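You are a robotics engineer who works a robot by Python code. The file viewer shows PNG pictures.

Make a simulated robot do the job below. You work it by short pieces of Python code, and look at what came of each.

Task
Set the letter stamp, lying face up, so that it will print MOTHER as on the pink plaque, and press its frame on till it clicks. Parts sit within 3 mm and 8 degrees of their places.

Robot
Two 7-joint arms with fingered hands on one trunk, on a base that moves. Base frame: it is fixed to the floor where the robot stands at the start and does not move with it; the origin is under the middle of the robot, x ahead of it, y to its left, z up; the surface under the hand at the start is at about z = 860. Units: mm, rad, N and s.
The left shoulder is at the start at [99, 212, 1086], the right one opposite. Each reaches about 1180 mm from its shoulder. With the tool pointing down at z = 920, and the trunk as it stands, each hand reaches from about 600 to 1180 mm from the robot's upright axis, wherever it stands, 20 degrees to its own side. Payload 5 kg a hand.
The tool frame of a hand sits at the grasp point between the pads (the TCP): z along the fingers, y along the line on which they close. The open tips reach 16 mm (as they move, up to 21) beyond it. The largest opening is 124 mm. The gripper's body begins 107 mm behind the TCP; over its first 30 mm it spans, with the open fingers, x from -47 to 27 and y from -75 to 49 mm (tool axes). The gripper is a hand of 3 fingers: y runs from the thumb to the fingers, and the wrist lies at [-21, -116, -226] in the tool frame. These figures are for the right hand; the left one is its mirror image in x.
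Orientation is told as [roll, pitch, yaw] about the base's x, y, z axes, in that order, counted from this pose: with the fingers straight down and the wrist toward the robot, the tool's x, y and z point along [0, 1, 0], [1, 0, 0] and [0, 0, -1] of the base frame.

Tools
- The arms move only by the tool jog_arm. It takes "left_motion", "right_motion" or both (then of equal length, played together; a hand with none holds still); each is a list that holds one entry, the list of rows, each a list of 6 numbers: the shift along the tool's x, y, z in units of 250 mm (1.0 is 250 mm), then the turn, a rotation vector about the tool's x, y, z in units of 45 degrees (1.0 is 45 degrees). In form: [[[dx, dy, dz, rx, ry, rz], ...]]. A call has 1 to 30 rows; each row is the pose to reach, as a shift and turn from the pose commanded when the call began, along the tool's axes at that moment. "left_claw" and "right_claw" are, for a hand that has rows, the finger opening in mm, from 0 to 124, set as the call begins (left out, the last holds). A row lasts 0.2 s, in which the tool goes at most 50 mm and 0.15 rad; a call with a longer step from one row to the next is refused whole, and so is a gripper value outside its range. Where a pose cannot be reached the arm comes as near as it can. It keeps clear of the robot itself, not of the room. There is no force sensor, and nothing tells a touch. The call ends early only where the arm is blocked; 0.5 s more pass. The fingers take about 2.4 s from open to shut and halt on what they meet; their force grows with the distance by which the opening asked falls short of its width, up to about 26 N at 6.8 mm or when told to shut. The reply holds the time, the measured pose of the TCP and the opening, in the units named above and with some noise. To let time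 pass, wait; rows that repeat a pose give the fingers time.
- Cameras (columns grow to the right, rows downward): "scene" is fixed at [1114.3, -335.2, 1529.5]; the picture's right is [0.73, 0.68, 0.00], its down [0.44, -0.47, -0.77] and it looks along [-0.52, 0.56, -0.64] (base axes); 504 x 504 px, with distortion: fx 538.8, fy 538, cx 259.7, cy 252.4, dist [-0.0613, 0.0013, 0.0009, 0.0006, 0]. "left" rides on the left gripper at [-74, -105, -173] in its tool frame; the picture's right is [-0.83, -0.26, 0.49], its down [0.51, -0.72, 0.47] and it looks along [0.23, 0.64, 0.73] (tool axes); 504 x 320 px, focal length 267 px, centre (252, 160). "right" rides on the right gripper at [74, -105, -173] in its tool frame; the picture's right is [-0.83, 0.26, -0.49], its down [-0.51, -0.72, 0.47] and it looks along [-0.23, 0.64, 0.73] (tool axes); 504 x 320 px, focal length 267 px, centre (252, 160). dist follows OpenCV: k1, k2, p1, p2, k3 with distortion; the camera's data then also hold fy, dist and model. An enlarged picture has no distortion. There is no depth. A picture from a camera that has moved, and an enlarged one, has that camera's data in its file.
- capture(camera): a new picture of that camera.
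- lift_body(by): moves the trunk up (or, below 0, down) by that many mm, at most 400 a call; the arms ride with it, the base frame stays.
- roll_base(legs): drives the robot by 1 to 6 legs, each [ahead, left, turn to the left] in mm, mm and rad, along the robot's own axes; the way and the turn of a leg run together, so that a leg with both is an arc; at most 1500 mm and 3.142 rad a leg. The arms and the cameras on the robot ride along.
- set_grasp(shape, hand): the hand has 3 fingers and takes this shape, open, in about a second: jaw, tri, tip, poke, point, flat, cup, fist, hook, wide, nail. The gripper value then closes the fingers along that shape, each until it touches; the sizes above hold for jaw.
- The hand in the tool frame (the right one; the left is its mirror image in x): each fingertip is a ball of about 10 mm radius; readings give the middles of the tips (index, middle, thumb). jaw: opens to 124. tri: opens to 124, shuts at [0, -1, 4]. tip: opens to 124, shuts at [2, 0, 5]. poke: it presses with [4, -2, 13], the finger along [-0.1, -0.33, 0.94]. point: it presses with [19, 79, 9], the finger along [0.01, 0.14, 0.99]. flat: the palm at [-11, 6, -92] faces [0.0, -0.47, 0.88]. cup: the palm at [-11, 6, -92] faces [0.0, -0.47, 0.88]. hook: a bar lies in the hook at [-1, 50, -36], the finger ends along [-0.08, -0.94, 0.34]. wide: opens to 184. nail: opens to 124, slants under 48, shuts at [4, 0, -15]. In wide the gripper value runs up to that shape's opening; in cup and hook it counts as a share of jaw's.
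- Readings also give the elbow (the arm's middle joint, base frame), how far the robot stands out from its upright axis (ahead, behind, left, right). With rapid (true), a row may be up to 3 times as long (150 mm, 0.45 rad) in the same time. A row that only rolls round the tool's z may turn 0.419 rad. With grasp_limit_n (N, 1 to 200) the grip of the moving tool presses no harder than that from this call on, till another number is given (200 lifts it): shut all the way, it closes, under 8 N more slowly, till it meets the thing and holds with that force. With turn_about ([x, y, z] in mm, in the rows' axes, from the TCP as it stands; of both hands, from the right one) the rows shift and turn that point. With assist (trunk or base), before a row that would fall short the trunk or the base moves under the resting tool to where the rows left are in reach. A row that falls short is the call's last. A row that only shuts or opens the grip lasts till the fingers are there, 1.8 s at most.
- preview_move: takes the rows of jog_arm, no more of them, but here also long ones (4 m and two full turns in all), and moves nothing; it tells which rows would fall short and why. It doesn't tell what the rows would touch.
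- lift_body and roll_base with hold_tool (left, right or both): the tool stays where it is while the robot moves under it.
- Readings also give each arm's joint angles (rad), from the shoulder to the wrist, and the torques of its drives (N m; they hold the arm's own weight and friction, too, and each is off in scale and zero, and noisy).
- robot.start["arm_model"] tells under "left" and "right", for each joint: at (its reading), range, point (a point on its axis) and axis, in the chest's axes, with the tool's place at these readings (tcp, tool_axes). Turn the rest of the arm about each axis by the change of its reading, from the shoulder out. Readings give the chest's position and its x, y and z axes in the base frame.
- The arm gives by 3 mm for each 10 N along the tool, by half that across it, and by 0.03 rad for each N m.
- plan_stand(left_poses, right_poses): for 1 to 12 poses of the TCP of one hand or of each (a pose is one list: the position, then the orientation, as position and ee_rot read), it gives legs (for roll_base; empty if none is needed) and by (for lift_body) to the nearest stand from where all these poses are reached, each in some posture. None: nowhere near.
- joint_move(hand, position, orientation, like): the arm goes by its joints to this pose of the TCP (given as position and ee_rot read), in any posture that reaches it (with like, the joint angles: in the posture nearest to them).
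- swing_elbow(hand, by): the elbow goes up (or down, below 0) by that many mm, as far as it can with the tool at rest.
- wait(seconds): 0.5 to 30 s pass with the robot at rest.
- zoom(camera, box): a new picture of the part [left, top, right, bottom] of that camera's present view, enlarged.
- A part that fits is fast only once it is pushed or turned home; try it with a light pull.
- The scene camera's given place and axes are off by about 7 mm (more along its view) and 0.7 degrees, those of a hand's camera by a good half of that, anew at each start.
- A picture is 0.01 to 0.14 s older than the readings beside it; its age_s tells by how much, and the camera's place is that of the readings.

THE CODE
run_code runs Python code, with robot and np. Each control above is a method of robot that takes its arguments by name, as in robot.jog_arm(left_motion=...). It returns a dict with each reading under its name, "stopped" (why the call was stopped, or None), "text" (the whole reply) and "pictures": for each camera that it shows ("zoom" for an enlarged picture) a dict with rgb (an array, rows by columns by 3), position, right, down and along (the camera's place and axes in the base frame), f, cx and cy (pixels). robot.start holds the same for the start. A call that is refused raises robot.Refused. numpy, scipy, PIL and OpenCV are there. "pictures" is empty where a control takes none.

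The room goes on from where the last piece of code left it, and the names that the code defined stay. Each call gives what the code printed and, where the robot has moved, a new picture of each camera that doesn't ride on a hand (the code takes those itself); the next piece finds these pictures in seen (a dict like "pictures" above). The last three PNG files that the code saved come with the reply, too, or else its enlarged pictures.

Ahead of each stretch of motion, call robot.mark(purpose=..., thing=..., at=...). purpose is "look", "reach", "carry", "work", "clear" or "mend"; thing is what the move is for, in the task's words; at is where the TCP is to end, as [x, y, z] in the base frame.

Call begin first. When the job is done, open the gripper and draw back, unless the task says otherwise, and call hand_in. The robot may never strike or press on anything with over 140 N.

Request:
begin()

```text
The code runs in /workdir/runs/start0.
clock: 0.0
left_position: [577.1, 460.3, 1148.4]
left_ee_rot: [-0.001, 0.0, 0.0]
left_grip_width: 123.7
left_shape: jaw
left_fingertips: [[-9.2, 71.1, 3.9], [16.1, 70.9, 4.7], [0.1, -72.7, 1.7]]
left_joint angles: [1.646, 1.3, -0.178, 2.061, 1.438, -1.866, 0.545]
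left_joint torques: [19.34, 15.56, 12.88, -3.81, -0.42, 1.49, 0.35]
left_elbow: [231.7, 672.9, 1047.0]
right_position: [734.0, -170.4, 1194.4]
right_ee_rot: [0.001, -0.001, 0.0]
right_grip_width: 123.6
right_shape: jaw
right_fingertips: [[8.4, 71.9, 4.7], [-15.9, 72.5, 4.5], [-0.5, -72.5, 1.6]]
right_joint angles: [2.197, 0.653, -0.775, 1.831, 1.133, -2.011, 0.873]
right_joint torques: [49.06, -0.09, 10.04, -2.7, -0.93, 0.97, -0.03]
right_elbow: [492.9, -482.6, 1108.7]
trunk travel left (down, up): [-275.0, 288.0]
robot x, y, heading: [-0.5, -0.4, 0.002]
stands out: [830.0, 297.0, 761.0, 578.0]
chest position: [81.7, 0.5, 1099.5]
chest axes: [[0.8074, 0.0, -0.59], [0.0, 1.0, 0.0], [0.59, 0.0, 0.8074]]
at 0 s; pictures: scene
```

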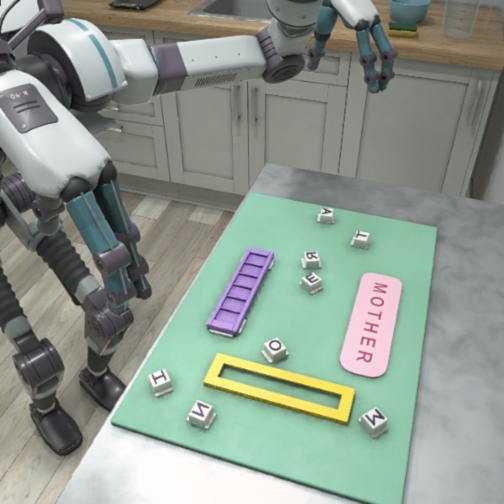

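```python
from PIL import Image
import cv2
print({k:(v if k not in('pictures','text') else None) for k,v in robot.start.items()})
def info(p):
    return {k:v for k,v in p.items() if k!='rgb'}
print(info(robot.start['pictures']['scene']))
Z={}
for n,b in {'a':[100,180,450,504],'b':[190,230,300,340],'c':[285,195,395,305]}.items():
    r=robot.zoom(camera='scene',box=b)
    Z[n]=r['pictures']['zoom']; print(info(Z[n]),Z[n]['rgb'].shape)
    Image.fromarray(Z[n]['rgb']).save(f'z_{n}.png')
```

```text
{'stopped': None, 'text': None, 'clock': 0.0, 'left_position': [577.1, 460.3, 1148.4], 'left_ee_rot': [-0.001, 0.0, 0.0], 'left_grip_width': 123.7, 'left_shape': 'jaw', 'left_fingertips': [[-9.2, 71.1, 3.9], [16.1, 70.9, 4.7], [0.1, -72.7, 1.7]], 'left_joint angles': [1.646, 1.3, -0.178, 2.061, 1.438, -1.866, 0.545], 'left_joint torques': [19.34, 15.56, 12.88, -3.81, -0.42, 1.49, 0.35], 'left_elbow': [231.7, 672.9, 1047.0], 'right_position': [734.0, -170.4, 1194.4], 'right_ee_rot': [0.001, -0.001, 0.0], 'right_grip_width': 123.6, 'right_shape': 'jaw', 'right_fingertips': [[8.4, 71.9, 4.7], [-15.9, 72.5, 4.5], [-0.5, -72.5, 1.6]], 'right_joint angles': [2.197, 0.653, -0.775, 1.831, 1.133, -2.011, 0.873], 'right_joint torques': [49.06, -0.09, 10.04, -2.7, -0.93, 0.97, -0.03], 'right_elbow': [492.9, -482.6, 1108.7], 'trunk travel left (down, up)': [-275.0, 288.0], 'robot x, y, heading': [-0.5, -0.4, 0.002], 'stands out': [830.0, 297.0, 761.0, 578.0], 'chest position': [81.7, 0.5, 1099.5], 'chest axes': [[0.8074, 0.0, -0.59], [0.0, 1.0, 0.0], [0.59, 0.0, 0.8074]], 'pictures': None, 'arm_model': {'left': {'at': [1.64654, 1.30079, -0.17802, 2.06158, 1.43798, -1.86541, 0.54489], 'range': [[-1.15192, 2.96706], [-0.40143, 2.56563], [-2.56563, 2.56563], [0.03491, 2.51327], [-2.86234, 2.86234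], [-2.00713, 2.00713], [-3.00197, 3.00197]], 'point': [[20.0, 127.9, 0.0], [20.0, 211.7, 0.0], [58.2, 350.0, 2.9], [150.7, 671.1, 45.4], [154.9, 630.7, 185.4], [142.6, 481.8, 445.9], [195.3, 481.8, 429.9]], 'axis': [[0.0, -1.0, 0.0], [-0.0756, 0.0, 0.9971], [-0.2659, -0.9638, -0.0202], [0.9592, -0.2625, -0.1048], [0.0409, 0.4959, -0.8674], [-0.1502, -0.8552, -0.496], [-0.9571, 0.0, 0.2897]], 'slides': [False, False, False, False, False, False, False], 'tcp': [369.2, 460.5, 332.1], 'tool_axes': [[0.0, 1.0, -0.0001], [0.8074, 0.0, 0.5901], [0.5901, -0.0001, -0.8074]]}, 'right': {'at': [2.19737, 0.65223, -0.77458, 1.83102, 1.1322, -2.0101, 0.87301], 'range': [[-1.15192, 2.96706], [-0.40143, 2.56563], [-2.56563, 2.56563], [0.03491, 2.51327], [-2.86234, 2.86234], [-2.00713, 2.00713], [-3.00197, 3.00197]], 'point': [[20.0, -128.0, 0.0], [20.0, -211.7, 0.0], [112.4, -298.9, 66.9], [325.3, -482.2, 252.6], [313.3, -400.1, 372.5], [241.7, -191.9, 576.8], [294.4, -191.9, 560.8]], 'axis': [[0.0, -1.0, 0.0], [0.5863, 0.0, -0.8101], [0.6438, -0.607, 0.4659], [-0.7615, -0.5679, 0.3123], [-0.2382, 0.6934, 0.6801], [0.2223, -0.6427, 0.7331], [0.957, 0.0, -0.2901]], 'slides': [False, False, False, False, False, False, False], 'tcp': [468.2, -170.6, 462.9], 'tool_axes': [[0.0001, 1.0, 0.0003], [0.8076, -0.0003, 0.5897], [0.5897, 0.0002, -0.8076]]}}}
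{'position': array([1114.3, -335.2, 1529.5]), 'right': array([0.7324, 0.6809, 0.    ]), 'down': array([ 0.4384, -0.4716, -0.7651]), 'along': array([-0.521 ,  0.5603, -0.6439]), 'f': 538.8, 'cx': 259.7, 'cy': 252.4, 'fy': 538.0, 'dist': array([-0.0613,  0.0013,  0.0009,  0.0006,  0.    ]), 'model': 'radial', 'age_s': 0.08}
{'position': array([1114.3, -335.2, 1529.5]), 'right': array([0.7324, 0.6809, 0.    ]), 'down': array([ 0.4384, -0.4716, -0.7651]), 'along': array([-0.521 ,  0.5603, -0.6439]), 'f': 760.6, 'cx': 229.8, 'cy': 125.7, 'age_s': 0.08} (504, 504, 3)
{'position': array([1114.3, -335.2, 1529.5]), 'right': array([0.7324, 0.6809, 0.    ]), 'down': array([ 0.4384, -0.4716, -0.7651]), 'along': array([-0.521 ,  0.5603, -0.6439]), 'f': 2460.1, 'cx': 319.3, 'cy': 102.5, 'age_s': 0.08} (504, 504, 3)
{'position': array([1114.3, -335.2, 1529.5]), 'right': array([0.7324, 0.6809, 0.    ]), 'down': array([ 0.4384, -0.4716, -0.7651]), 'along': array([-0.521 ,  0.5603, -0.6439]), 'f': 2454.5, 'cx': -115.2, 'cy': 263.3, 'age_s': 0.08} (504, 504, 3)
at 0 s; pictures: z_a.png, z_b.png, z_c.png
```

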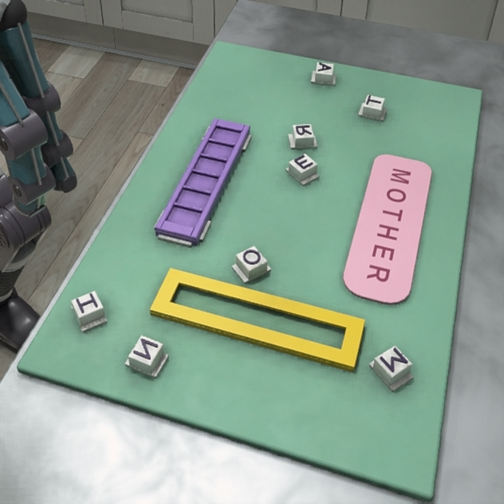

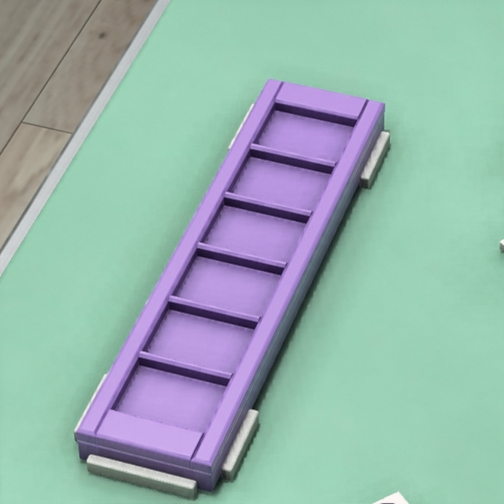

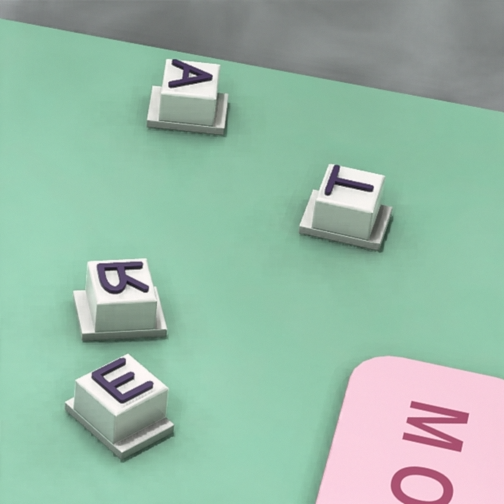

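```python
for n,b in {'d':[135,355,225,445],'e':[320,365,410,455],'f':[195,310,305,420]}.items():
    r=robot.zoom(camera='scene',box=b)
    Z[n]=r['pictures']['zoom']; print(info(Z[n]),Z[n]['rgb'].shape)
    Image.fromarray(Z[n]['rgb']).save(f'z_{n}.png')
```

```text
{'position': array([1114.3, -335.2, 1529.5]), 'right': array([0.7324, 0.6809, 0.    ]), 'down': array([ 0.4384, -0.4716, -0.7651]), 'along': array([-0.521 ,  0.5603, -0.6439]), 'f': 2952.1, 'cx': 692.7, 'cy': -564.0, 'age_s': 0.08} (504, 504, 3)
{'position': array([1114.3, -335.2, 1529.5]), 'right': array([0.7324, 0.6809, 0.    ]), 'down': array([ 0.4384, -0.4716, -0.7651]), 'along': array([-0.521 ,  0.5603, -0.6439]), 'f': 2941.3, 'cx': -328.5, 'cy': -617.5, 'age_s': 0.08} (504, 504, 3)
{'position': array([1114.3, -335.2, 1529.5]), 'right': array([0.7324, 0.6809, 0.    ]), 'down': array([ 0.4384, -0.4716, -0.7651]), 'along': array([-0.521 ,  0.5603, -0.6439]), 'f': 2443.3, 'cx': 296.5, 'cy': -261.9, 'age_s': 0.08} (504, 504, 3)
at 0 s; pictures: z_d.png, z_e.png, z_f.png
```

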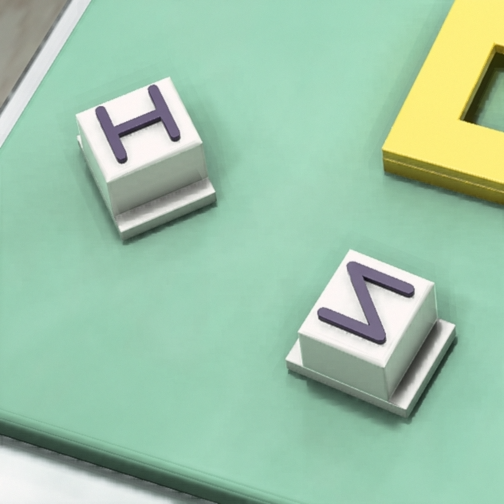

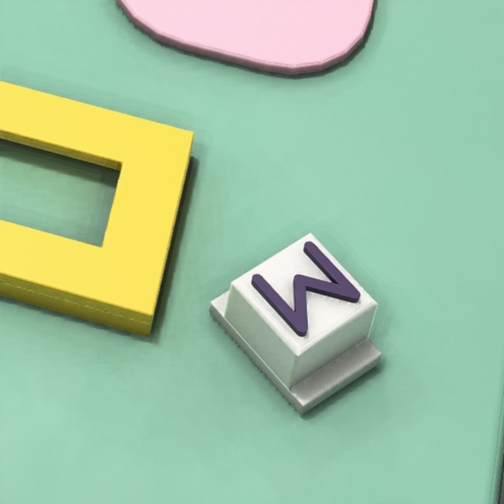

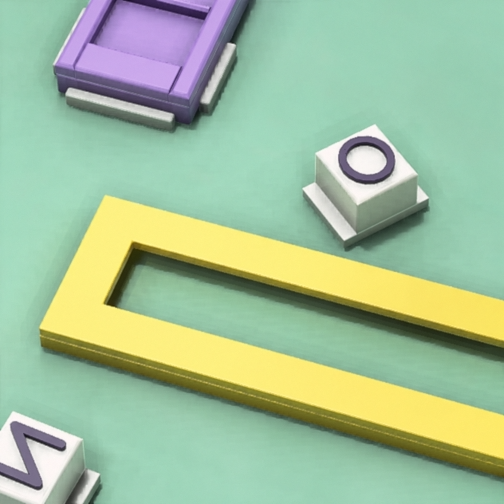

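```python
H0={}
for c in ['left','right']:
    r=robot.capture(camera=c)
    H0[c]=r['pictures'][c]; print(info(H0[c]))
    Image.fromarray(H0[c]['rgb']).resize((1008,640),Image.LANCZOS).save(f'h_{c}.png')
```

```text
{'position': array([ 471. ,  387.3, 1321.4]), 'right': array([-0.262 , -0.8299, -0.4925]), 'down': array([-0.7208,  0.5076, -0.4719]), 'along': array([ 0.6418,  0.2313, -0.7312]), 'f': 266.7, 'cx': 252.0, 'cy': 160.0, 'age_s': 0.036}
{'position': array([ 630.6,  -96.6, 1368.4]), 'right': array([ 0.2607, -0.8303,  0.4926]), 'down': array([-0.7217, -0.5065, -0.4718]), 'along': array([ 0.6413, -0.2326, -0.7313]), 'f': 266.7, 'cx': 252.0, 'cy': 160.0, 'age_s': 0.026}
at 0 s; pictures: h_left.png, h_right.png
```

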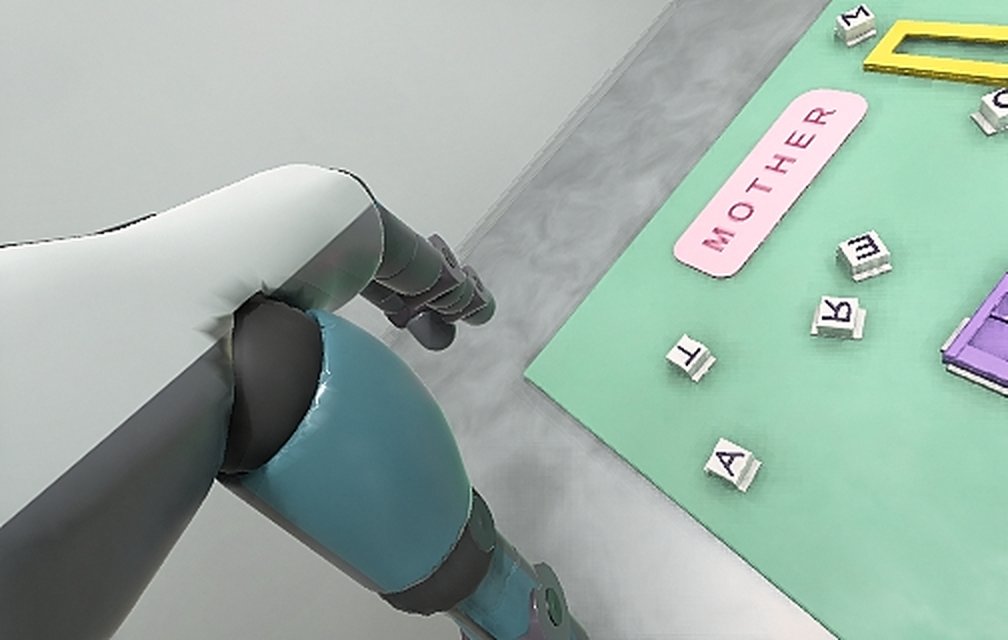

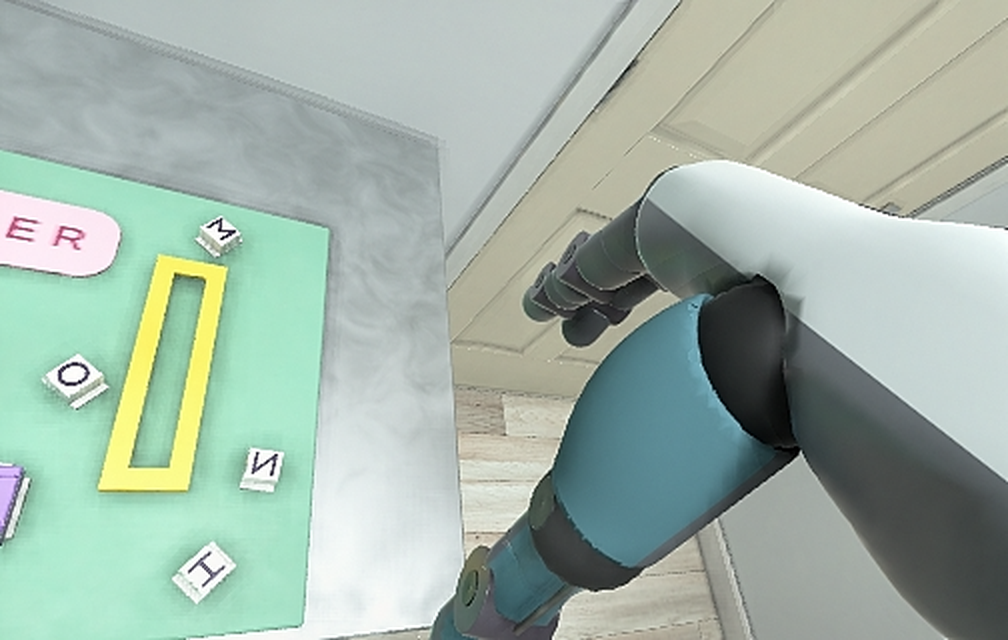

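```python
def zz(cam,box,name,save=True):
    r=robot.zoom(camera=cam,box=[int(b) for b in box])
    p=r['pictures']['zoom']; Z[name]=p
    if save: Image.fromarray(p['rgb']).save(f'z_{name}.png')
    return p
for n,c,b in [('r1','right',[0,90,170,200]),('r2','right',[0,200,170,310]),('l1','left',[330,100,504,210])]:
    p=zz(c,b,n); print(info(p),p['rgb'].shape)
```

```text
{'position': array([ 630.6,  -96.6, 1368.4]), 'right': array([ 0.2607, -0.8303,  0.4926]), 'down': array([-0.7217, -0.5065, -0.4718]), 'along': array([ 0.6413, -0.2326, -0.7313]), 'f': 775.8, 'cx': 733.1, 'cy': 203.6, 'age_s': 0.026} (320, 504, 3)
{'position': array([ 630.6,  -96.6, 1368.4]), 'right': array([ 0.2607, -0.8303,  0.4926]), 'down': array([-0.7217, -0.5065, -0.4718]), 'along': array([ 0.6413, -0.2326, -0.7313]), 'f': 775.8, 'cx': 733.1, 'cy': -116.4, 'age_s': 0.026} (320, 504, 3)
{'position': array([ 471. ,  387.3, 1321.4]), 'right': array([-0.262 , -0.8299, -0.4925]), 'down': array([-0.7208,  0.5076, -0.4719]), 'along': array([ 0.6418,  0.2313, -0.7312]), 'f': 772.4, 'cx': -225.9, 'cy': 174.5, 'age_s': 0.036} (320, 504, 3)
at 0 s; pictures: z_r1.png, z_r2.png, z_l1.png
```

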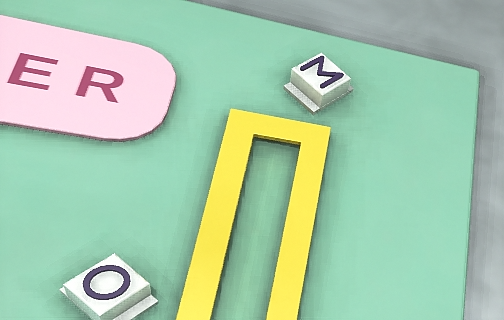

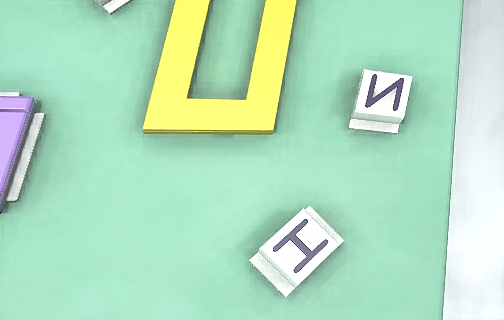

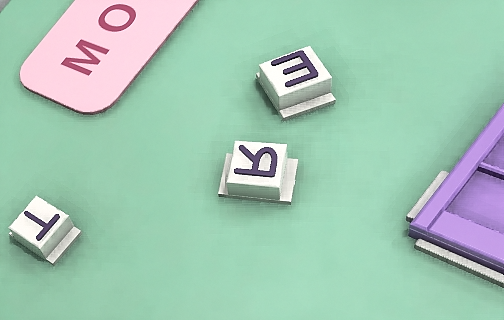

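```python
def ray(p,u,v):
    x=(u-p['cx'])/p['f']; y=(v-p['cy'])/p.get('fy',p['f'])
    if 'dist' in p and p['dist'] is not None:
        K=np.array([[p['f'],0,p['cx']],[0,p.get('fy',p['f']),p['cy']],[0,0,1]])
        x,y=cv2.undistortPoints(np.array([[[u,v]]],float),K,np.array(p['dist'],float))[0,0]
    d=np.array(p['along'])+x*np.array(p['right'])+y*np.array(p['down'])
    return np.array(p['position'],float),d/np.linalg.norm(d)
def onz(p,u,v,z):
    o,d=ray(p,u,v); return o+d*(z-o[2])/d[2]
def proj(p,X):
    X=np.atleast_2d(X)-np.array(p['position'])
    x=X@np.array(p['right']); y=X@np.array(p['down']); z=X@np.array(p['along'])
    x=x/z;y=y/z
    if 'dist' in p and p['dist'] is not None:
        k1,k2,p1,p2,k3=p['dist']; r2=x*x+y*y; s=1+k1*r2+k2*r2*r2+k3*r2**3
        x,y=x*s+2*p1*x*y+p2*(r2+2*x*x), y*s+p1*(r2+2*y*y)+2*p2*x*y
    return np.stack([p['f']*x+p['cx'],p.get('fy',p['f'])*y+p['cy']],-1)
def tri(obs):
    A=np.zeros((3,3));b=np.zeros(3);R=[]
    for p,u,v in obs:
        o,d=ray(p,u,v);M=np.eye(3)-np.outer(d,d);A+=M;b+=M@o;R.append((M,o))
    X=np.linalg.solve(A,b)
    return X.round(1),[round(float(np.linalg.norm(M@(X-o))),1) for M,o in R]
print('frame c1',tri([(Z['f'],105,196),(Z['r2'],143,129)]))
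print('frame c2',tri([(Z['f'],40,328),(Z['r2'],275,130)]))
print('frame c3',tri([(Z['e'],194,131),(Z['r1'],231,109)]))
print('frame c4',tri([(Z['e'],153,316),(Z['r1'],330,127)]))
print('O',tri([(Z['f'],367,159),(Z['r1'],106,282)]))
print('H',tri([(Z['d'],139,124),(Z['r2'],300,246)]))
print('mat corner',tri([(Z['a'],435,495),(Z['r1'],479,69)]))
print('E',tri([(Z['c'],122,381),(Z['l1'],293,68)]))
print('R',tri([(Z['c'],122,277),(Z['l1'],256,161)]))
print('T',tri([(Z['c'],336,182),(Z['l1'],48,227)]))
def rect(p,z,x0,x1,y0,y1,s=2,interp=cv2.INTER_CUBIC):
    # top view: up = +x, left = +y
    xs=np.arange(x1,x0,-1/s); ys=np.arange(y1,y0,-1/s)
    XX,YY=np.meshgrid(xs,ys,indexing='ij')
    uv=proj(p,np.stack([XX.ravel(),YY.ravel(),np.full(XX.size,z)],-1)).astype(np.float32)
    return cv2.remap(p['rgb'],uv[:,0].reshape(XX.shape),uv[:,1].reshape(XX.shape),interp)
Image.fromarray(rect(Z['a'],880,500,1000,-200,450,1.6)).save('top.png')
```

```text
frame c1 (array([713.4,  -2.4, 895.1]), [4.4, 4.4])
frame c2 (array([736.7, -53.2, 896.2]), [4.8, 4.8])
frame c3 (array([901.8,  84.2, 893.5]), [5.4, 5.4])
frame c4 (array([925.3,  34.1, 892.7]), [5.1, 5.1])
O (array([773. ,  60.1, 906.5]), [4.7, 4.7])
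H (array([692. , -95. , 907.8]), [4.2, 4.2])
mat corner (array([1042.2,  -14.5,  883.5]), [6.5, 6.5])
E (array([713.9, 221.5, 898.3]), [3.8, 3.8])
R (array([675.8, 268.6, 898.4]), [4.0, 4.0])
T (array([701.7, 377.6, 896.2]), [4.8, 4.8])
at 0 s; pictures: top.png
```

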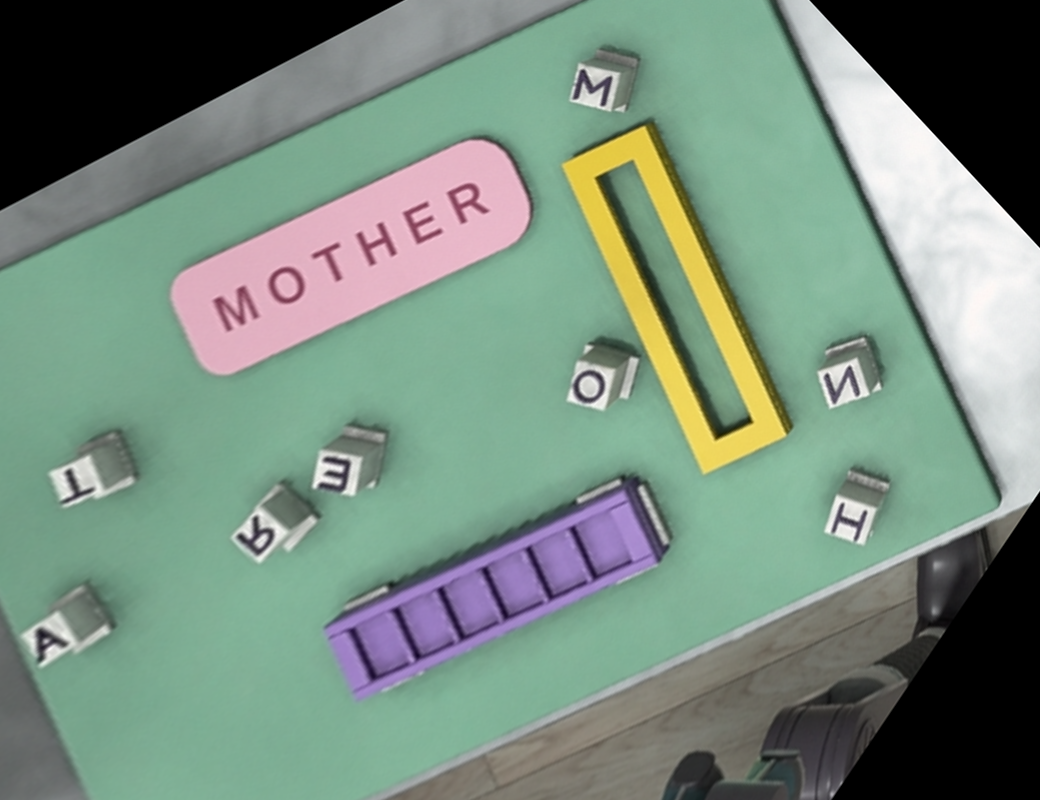

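```python
from scipy.spatial.transform import Rotation as Rot
R0=np.array([[0,1,0],[1,0,0],[0,0,-1.]]).T
def Rtool(rpy): return Rot.from_euler('xyz',rpy).as_matrix()@R0
S0=robot.start
from PIL import ImageDraw
def show(p,name,pts=None,segs=None,s=2):
    im=Image.fromarray(p['rgb']); im=im.resize((im.width*s,im.height*s),Image.LANCZOS); d=ImageDraw.Draw(im)
    if pts is not None:
        for u,v in proj(p,np.array(pts)):
            u=(u+.5)*s-.5; v=(v+.5)*s-.5
            d.line([u-4,v,u+4,v],fill=(255,0,0)); d.line([u,v-4,u,v+4],fill=(255,0,0))
    if segs is not None:
        for a,b in segs:
            q=(proj(p,np.array([a,b]))+.5)*s-.5
            d.line(list(q.ravel()),fill=(255,0,0))
    im.save(name+'.png')
def tips(r,h): return np.array(r[h+'_position'])+np.array(r[h+'_fingertips'])@Rtool(r[h+'_ee_rot']).T
p=zz('scene',[70,225,170,325],'tr',False); show(p,'tr',tips(S0,'right'))
p=zz('scene',[300,10,400,110],'tl',False); show(p,'tl',tips(S0,'left'))
p=zz('right',[240,110,324,180],'trr',False); show(p,'trr',tips(S0,'right'))
```

```text
at 0 s; pictures: tr.png, tl.png, trr.png
```

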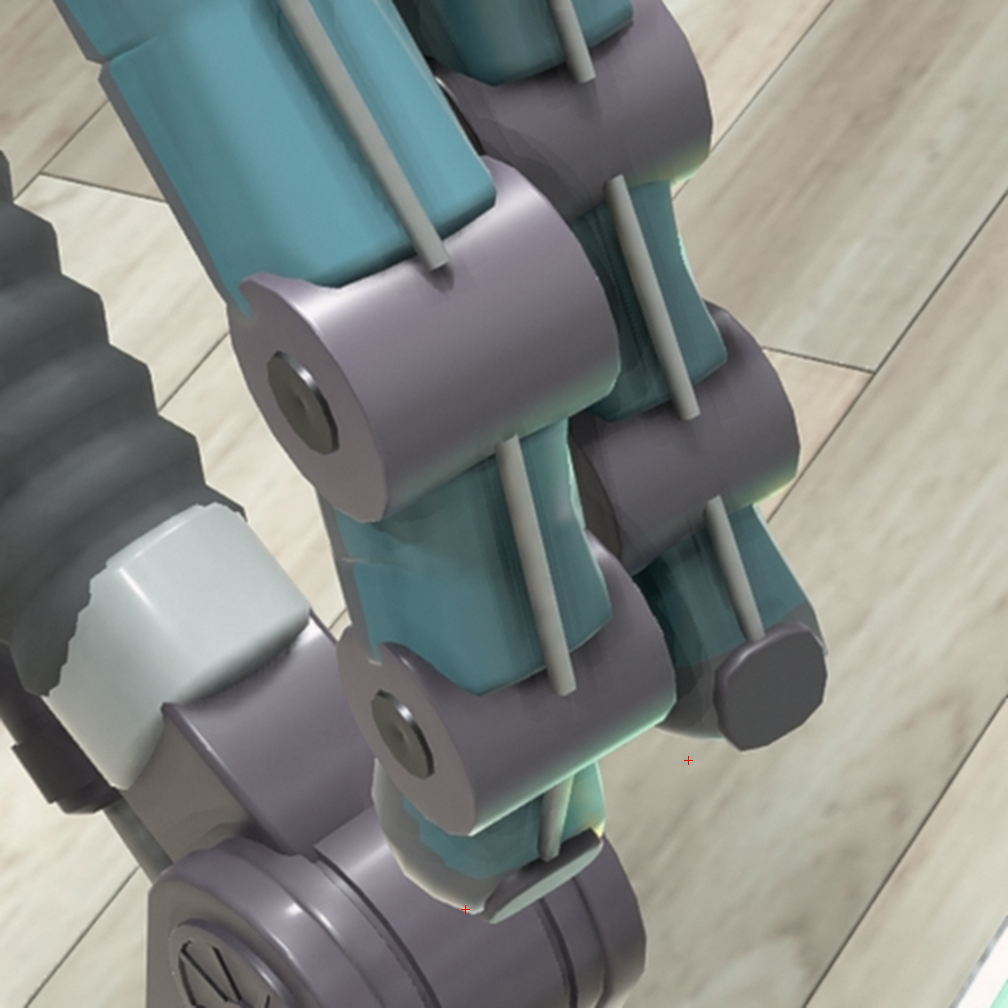

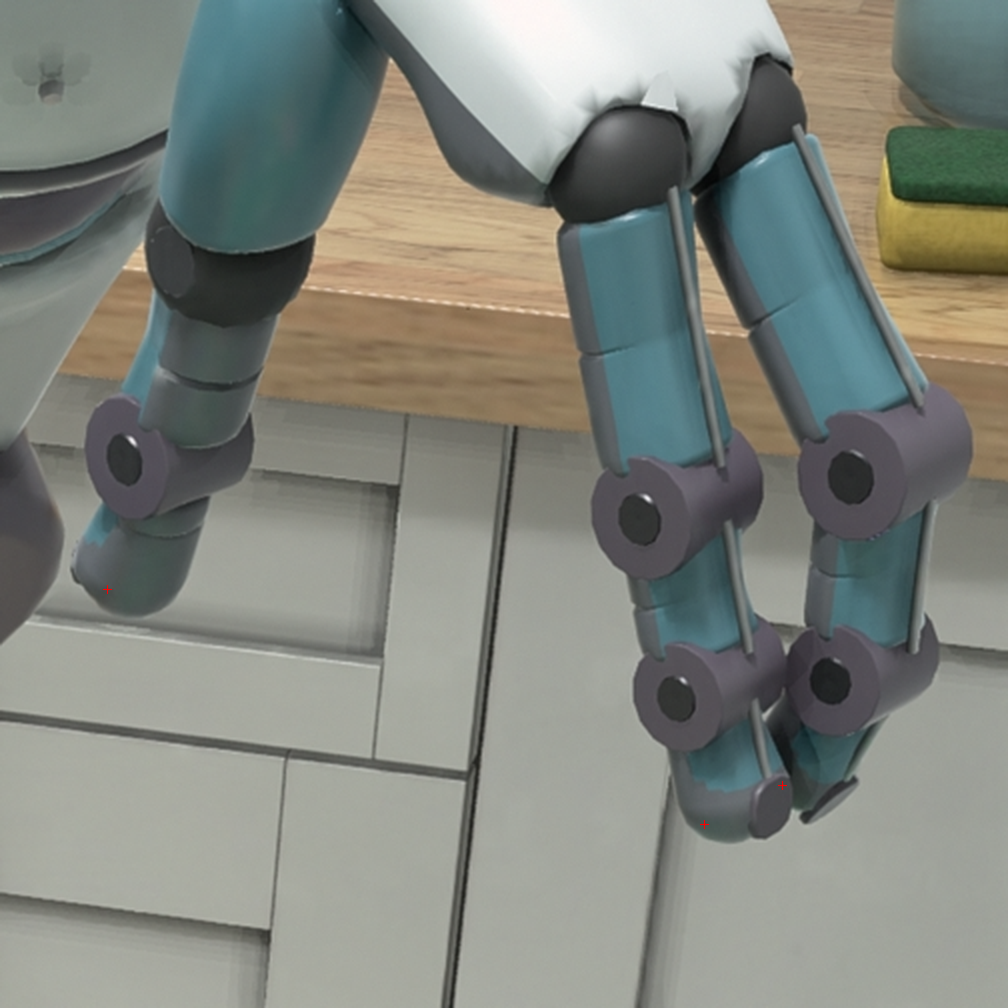

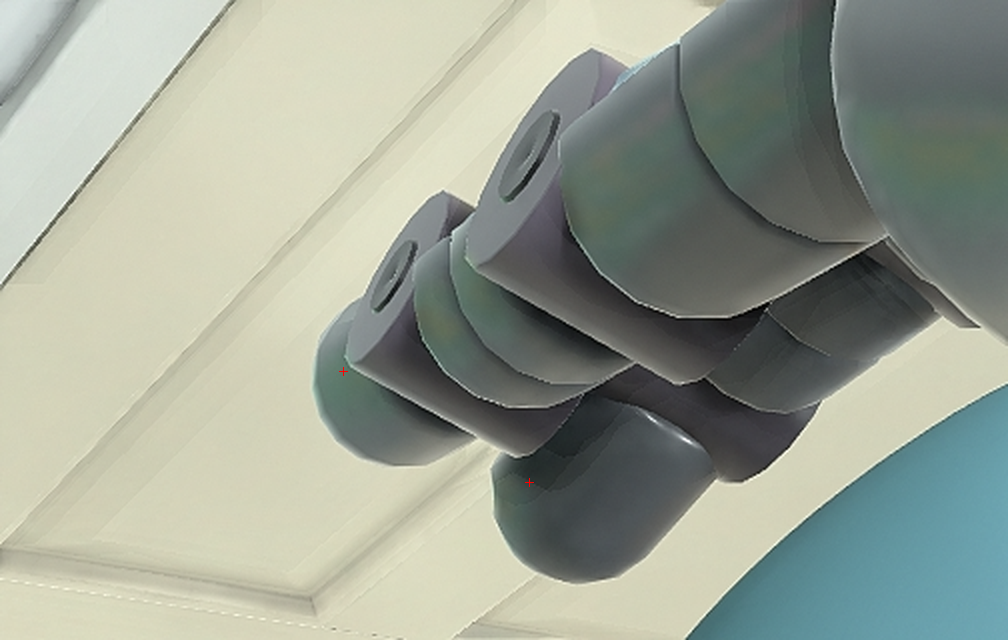

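```python
def zc(cam,u,v,name,size=84,save=True):
    if cam=='scene': b=[u-size/2,v-size/2,u+size/2,v+size/2]; W,H=504,504
    else:
        hh=size*320/504; b=[u-size/2,v-hh/2,u+size/2,v+hh/2]; W,H=504,320
    dx=max(0,-b[0])-max(0,b[2]-W); dy=max(0,-b[1])-max(0,b[3]-H)
    b=[round(b[0]+dx),round(b[1]+dy),round(b[2]+dx),round(b[3]+dy)]
    p=zz(cam,b,name,False); p['cam']=cam
    if save: show(p,name)
    return p
zc('scene',255,275,'hA'); zc('scene',228,312,'hB'); zc('scene',312,272,'ER')
```

```text
at 0 s; pictures: hA.png, hB.png, ER.png
```

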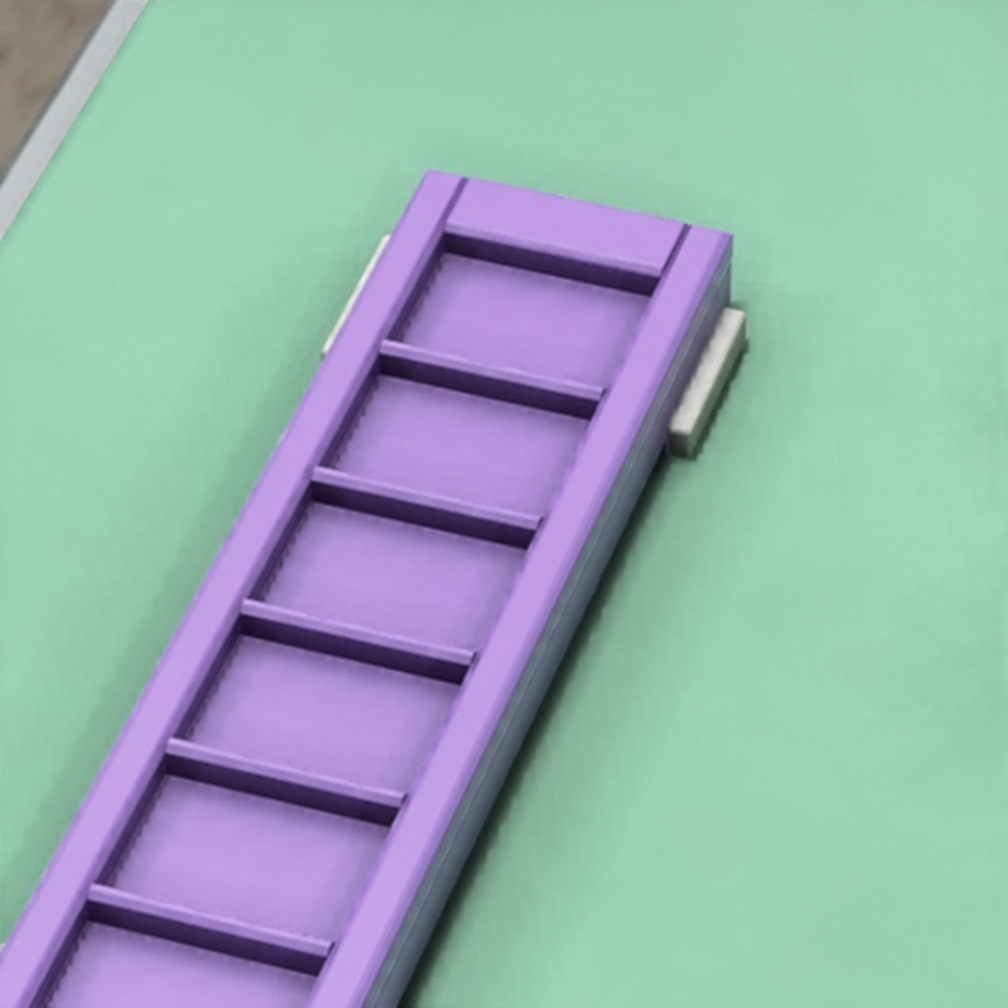

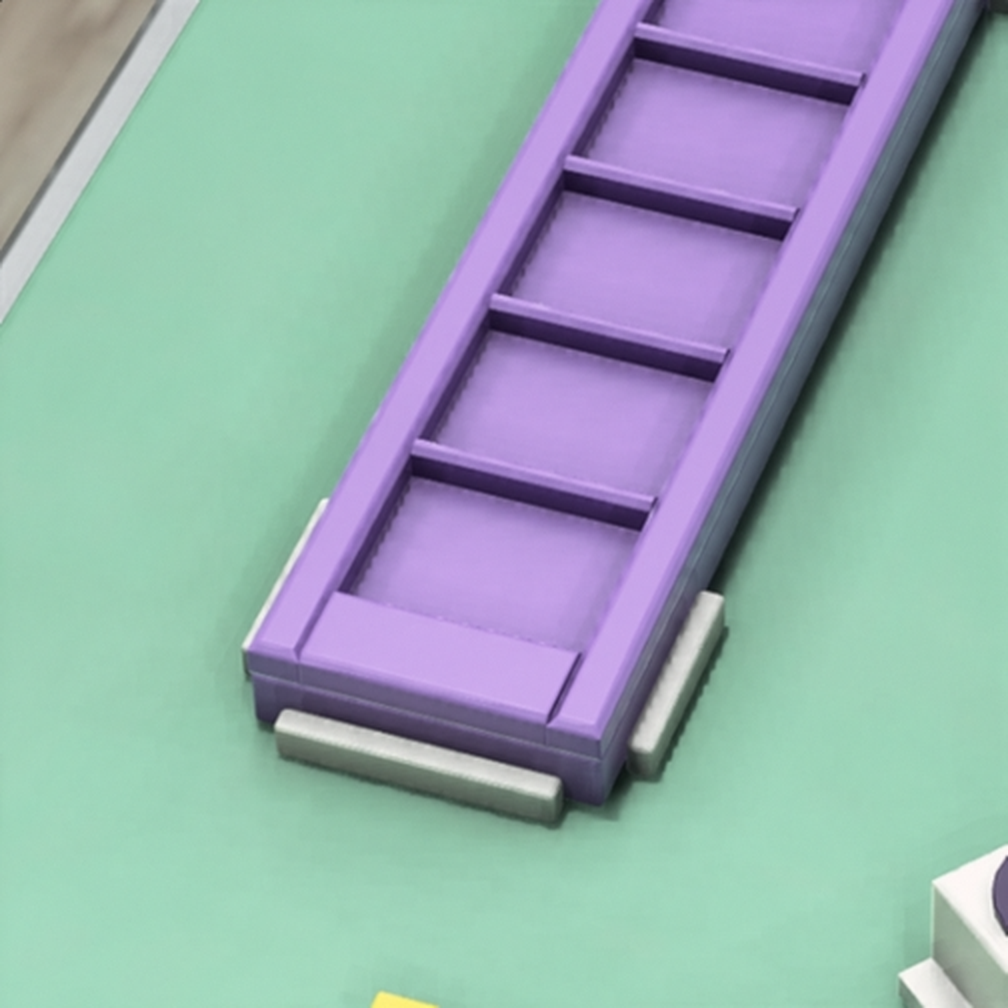

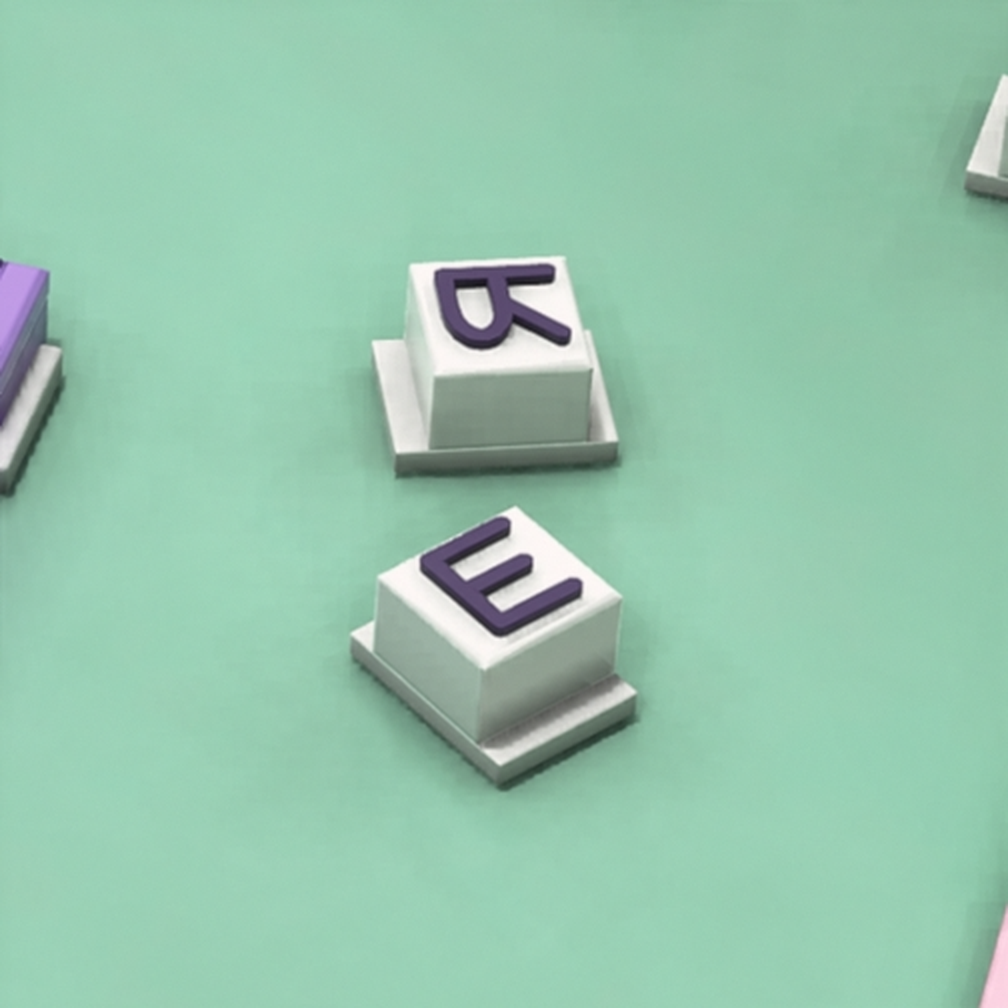

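```python
from scipy.optimize import least_squares
from scipy.ndimage import map_coordinates, gaussian_filter
for k in 'abcdef': Z[k]['cam']='scene'
for k in ['tr','tl']: Z[k]['cam']='scene'
for k in ['r1','r2','trr']: Z[k]['cam']='right'
Z['l1']['cam']='left'
P={}; PR={}
def par(k,v,s=None):
    P[k]=np.atleast_1d(np.array(v,float))
    if s is not None: PR[k]=(P[k].copy(),np.atleast_1d(np.array(s,float)))
par('scene',np.zeros(6),[5,5,8,.009,.009,.009])
par('right',np.zeros(6),[3,3,4,.005,.005,.005]); par('left',np.zeros(6),[3,3,4,.005,.005,.005])
par('zm',866,15)
par('ld',[24,24,20,34,26,4],[3,3,3,3,3,2])   # body d,w,h ; flange L,W,t
par('fd',[206,54,178,27,9],[10,5,10,5,4])    # frame L,W, window L,W, thickness
par('hd',[206,50,14,29.5,27,36,4],[10,5,4,2,2,3,2]) # holder L,W,H,pitch,pocket w, pocket l, depth
def cor(p,P_=None):
    Q=P if P_ is None else P_
    c=Q[p['cam']]
    if 'pn' in p: c=c+Q[p['pn']]
    B=np.array([p['right'],p['down'],p['along']]).T
    U,_,V=np.linalg.svd(B); B=U@V
    q=dict(p); q['position']=np.array(p['position'])+B@c[:3]
    B=B@Rot.from_rotvec(c[3:]).as_matrix()
    q['right'],q['down'],q['along']=B.T
    return q
def Rz(a): c,s=np.cos(a),np.sin(a); return np.array([[c,-s,0],[s,c,0],[0,0,1.]])
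def place(o,X,Q=None):
    Q=P if Q is None else Q
    v=Q[o]
    if len(v)==3: return X@Rz(v[2]).T+np.array([v[0],v[1],Q['zm'][0]])
    return X@(Rz(v[2])@Rot.from_rotvec([v[4],v[5],0]).as_matrix()).T+np.array([v[0],v[1],Q['zm'][0]+v[3]])
def rectc(a,b,z,cx=0,cy=0): return np.array([[cx+a/2,cy+b/2,z],[cx-a/2,cy+b/2,z],[cx-a/2,cy-b/2,z],[cx+a/2,cy-b/2,z]])
def corners(o,Q=None):
    Q=P if Q is None else Q
    if o.startswith('frame'):
        L,W,l,w,t=Q['fd']; return np.vstack([rectc(W,L,t),rectc(w,l,t),rectc(W,L,0)])
    if o.startswith('holder'):
        L,W,H,pi,pw,pl,dp=Q['hd']; return np.vstack([rectc(W,L,H),rectc(W,L,0)])
    d,w,h,L,W,t=Q['ld']; return np.vstack([rectc(d,w,h),rectc(L,W,t),rectc(L,W,0)])
def h2(l): return [((u+.5)/2-.5,(v+.5)/2-.5) for u,v in l]
tops={'H':('d',[(76,113),(169,77),(202,142),(107,181)]),'N':('d',[(352,250),(437,283),(387,367),(299,333)]),
'M':('e',[(311,233),(378,305),(298,356),(231,284)]),'O':('f',[(375,125),(418,174),(358,202),(315,154)]),
'A':('c',[(165,59),(220,64),(218,98),(161,93)]),'T':('c',[(328,163),(385,170),(373,211),(315,203)]),
'R':('ER',h2([(410,263),(565,256),(592,367),(434,375)])),'E':('ER',h2([(515,507),(622,597),(484,669),(378,577)]))}
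for k,(im,pts) in tops.items():
    X=np.array([onz(Z[im],u,v,890) for u,v in pts]); e=np.roll(X,-1,0)-X
    print(k,X.mean(0).round(1),np.linalg.norm(e,axis=1).round(1),np.degrees(np.arctan2(e[:,1],e[:,0])).round(1))
X=np.array([onz(Z[im],*h2([pt])[0],884) for im,pt in [('hA',(427,170)),('hA',(734,235)),('hB',(601,735)),('hB',(251,650))]]);e=np.roll(X,-1,0)-X
print('holder',X.mean(0).round(1),np.linalg.norm(e,axis=1).round(1),np.degrees(np.arctan2(e[:,1],e[:,0])).round(1))
X=np.array([onz(Z[im],*pt,879) for im,pt in [('f',(105,196)),('e',(194,131)),('e',(153,316)),('f',(40,328))]]);e=np.roll(X,-1,0)-X
print('frame',X.mean(0).round(1),np.linalg.norm(e,axis=1).round(1),np.degrees(np.arctan2(e[:,1],e[:,0])).round(1))
zc('left',475,170,'l2',100);zc('left',430,30,'l3',140);zc('left',360,205,'l4',140)
```

```text
H [682.6 -85.1 890. ] [25.8 24.  26.1 24.3] [  70.   -18.4 -109.2  161. ]
N [767.3 -80.5 890. ] [24.2 26.1 24.4 26.4] [  19.3  -71.2 -160.   108.3]
M [949.1  71.8 890. ] [24.3 26.  23.9 26.6] [ -14.5 -104.6  166.8   76.2]
O [765.6  74.4 890. ] [25.6 23.6 25.  24.3] [ -14.2 -106.8  167.4   74.8]
A [609.6 407.4 890. ] [24.6 25.9 25.  26.2] [  33.9  -55.  -145.6  124.1]
T [706.  391.2 890. ] [24.  29.2 24.  28.7] [  31.3  -65.7 -149.9  114.3]
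R [673.9 278.1 890. ] [24.1 26.2 24.1 26.4] [  46.9  -42.8 -132.7  137.2]
E [712.1 230.3 890. ] [24. 26. 24. 26.] [ -11.2 -101.5  168.8   78.6]
holder [631.8 140.7 884. ] [ 50.5 204.6  49.9 205.2] [  24.6  -65.4 -154.7  114.7]
frame [813.   29.4 879. ] [213.1  57.8 213.4  56.7] [  24.8  -64.9 -155.5  114.8]
at 0 s; pictures: l2.png, l3.png, l4.png
```

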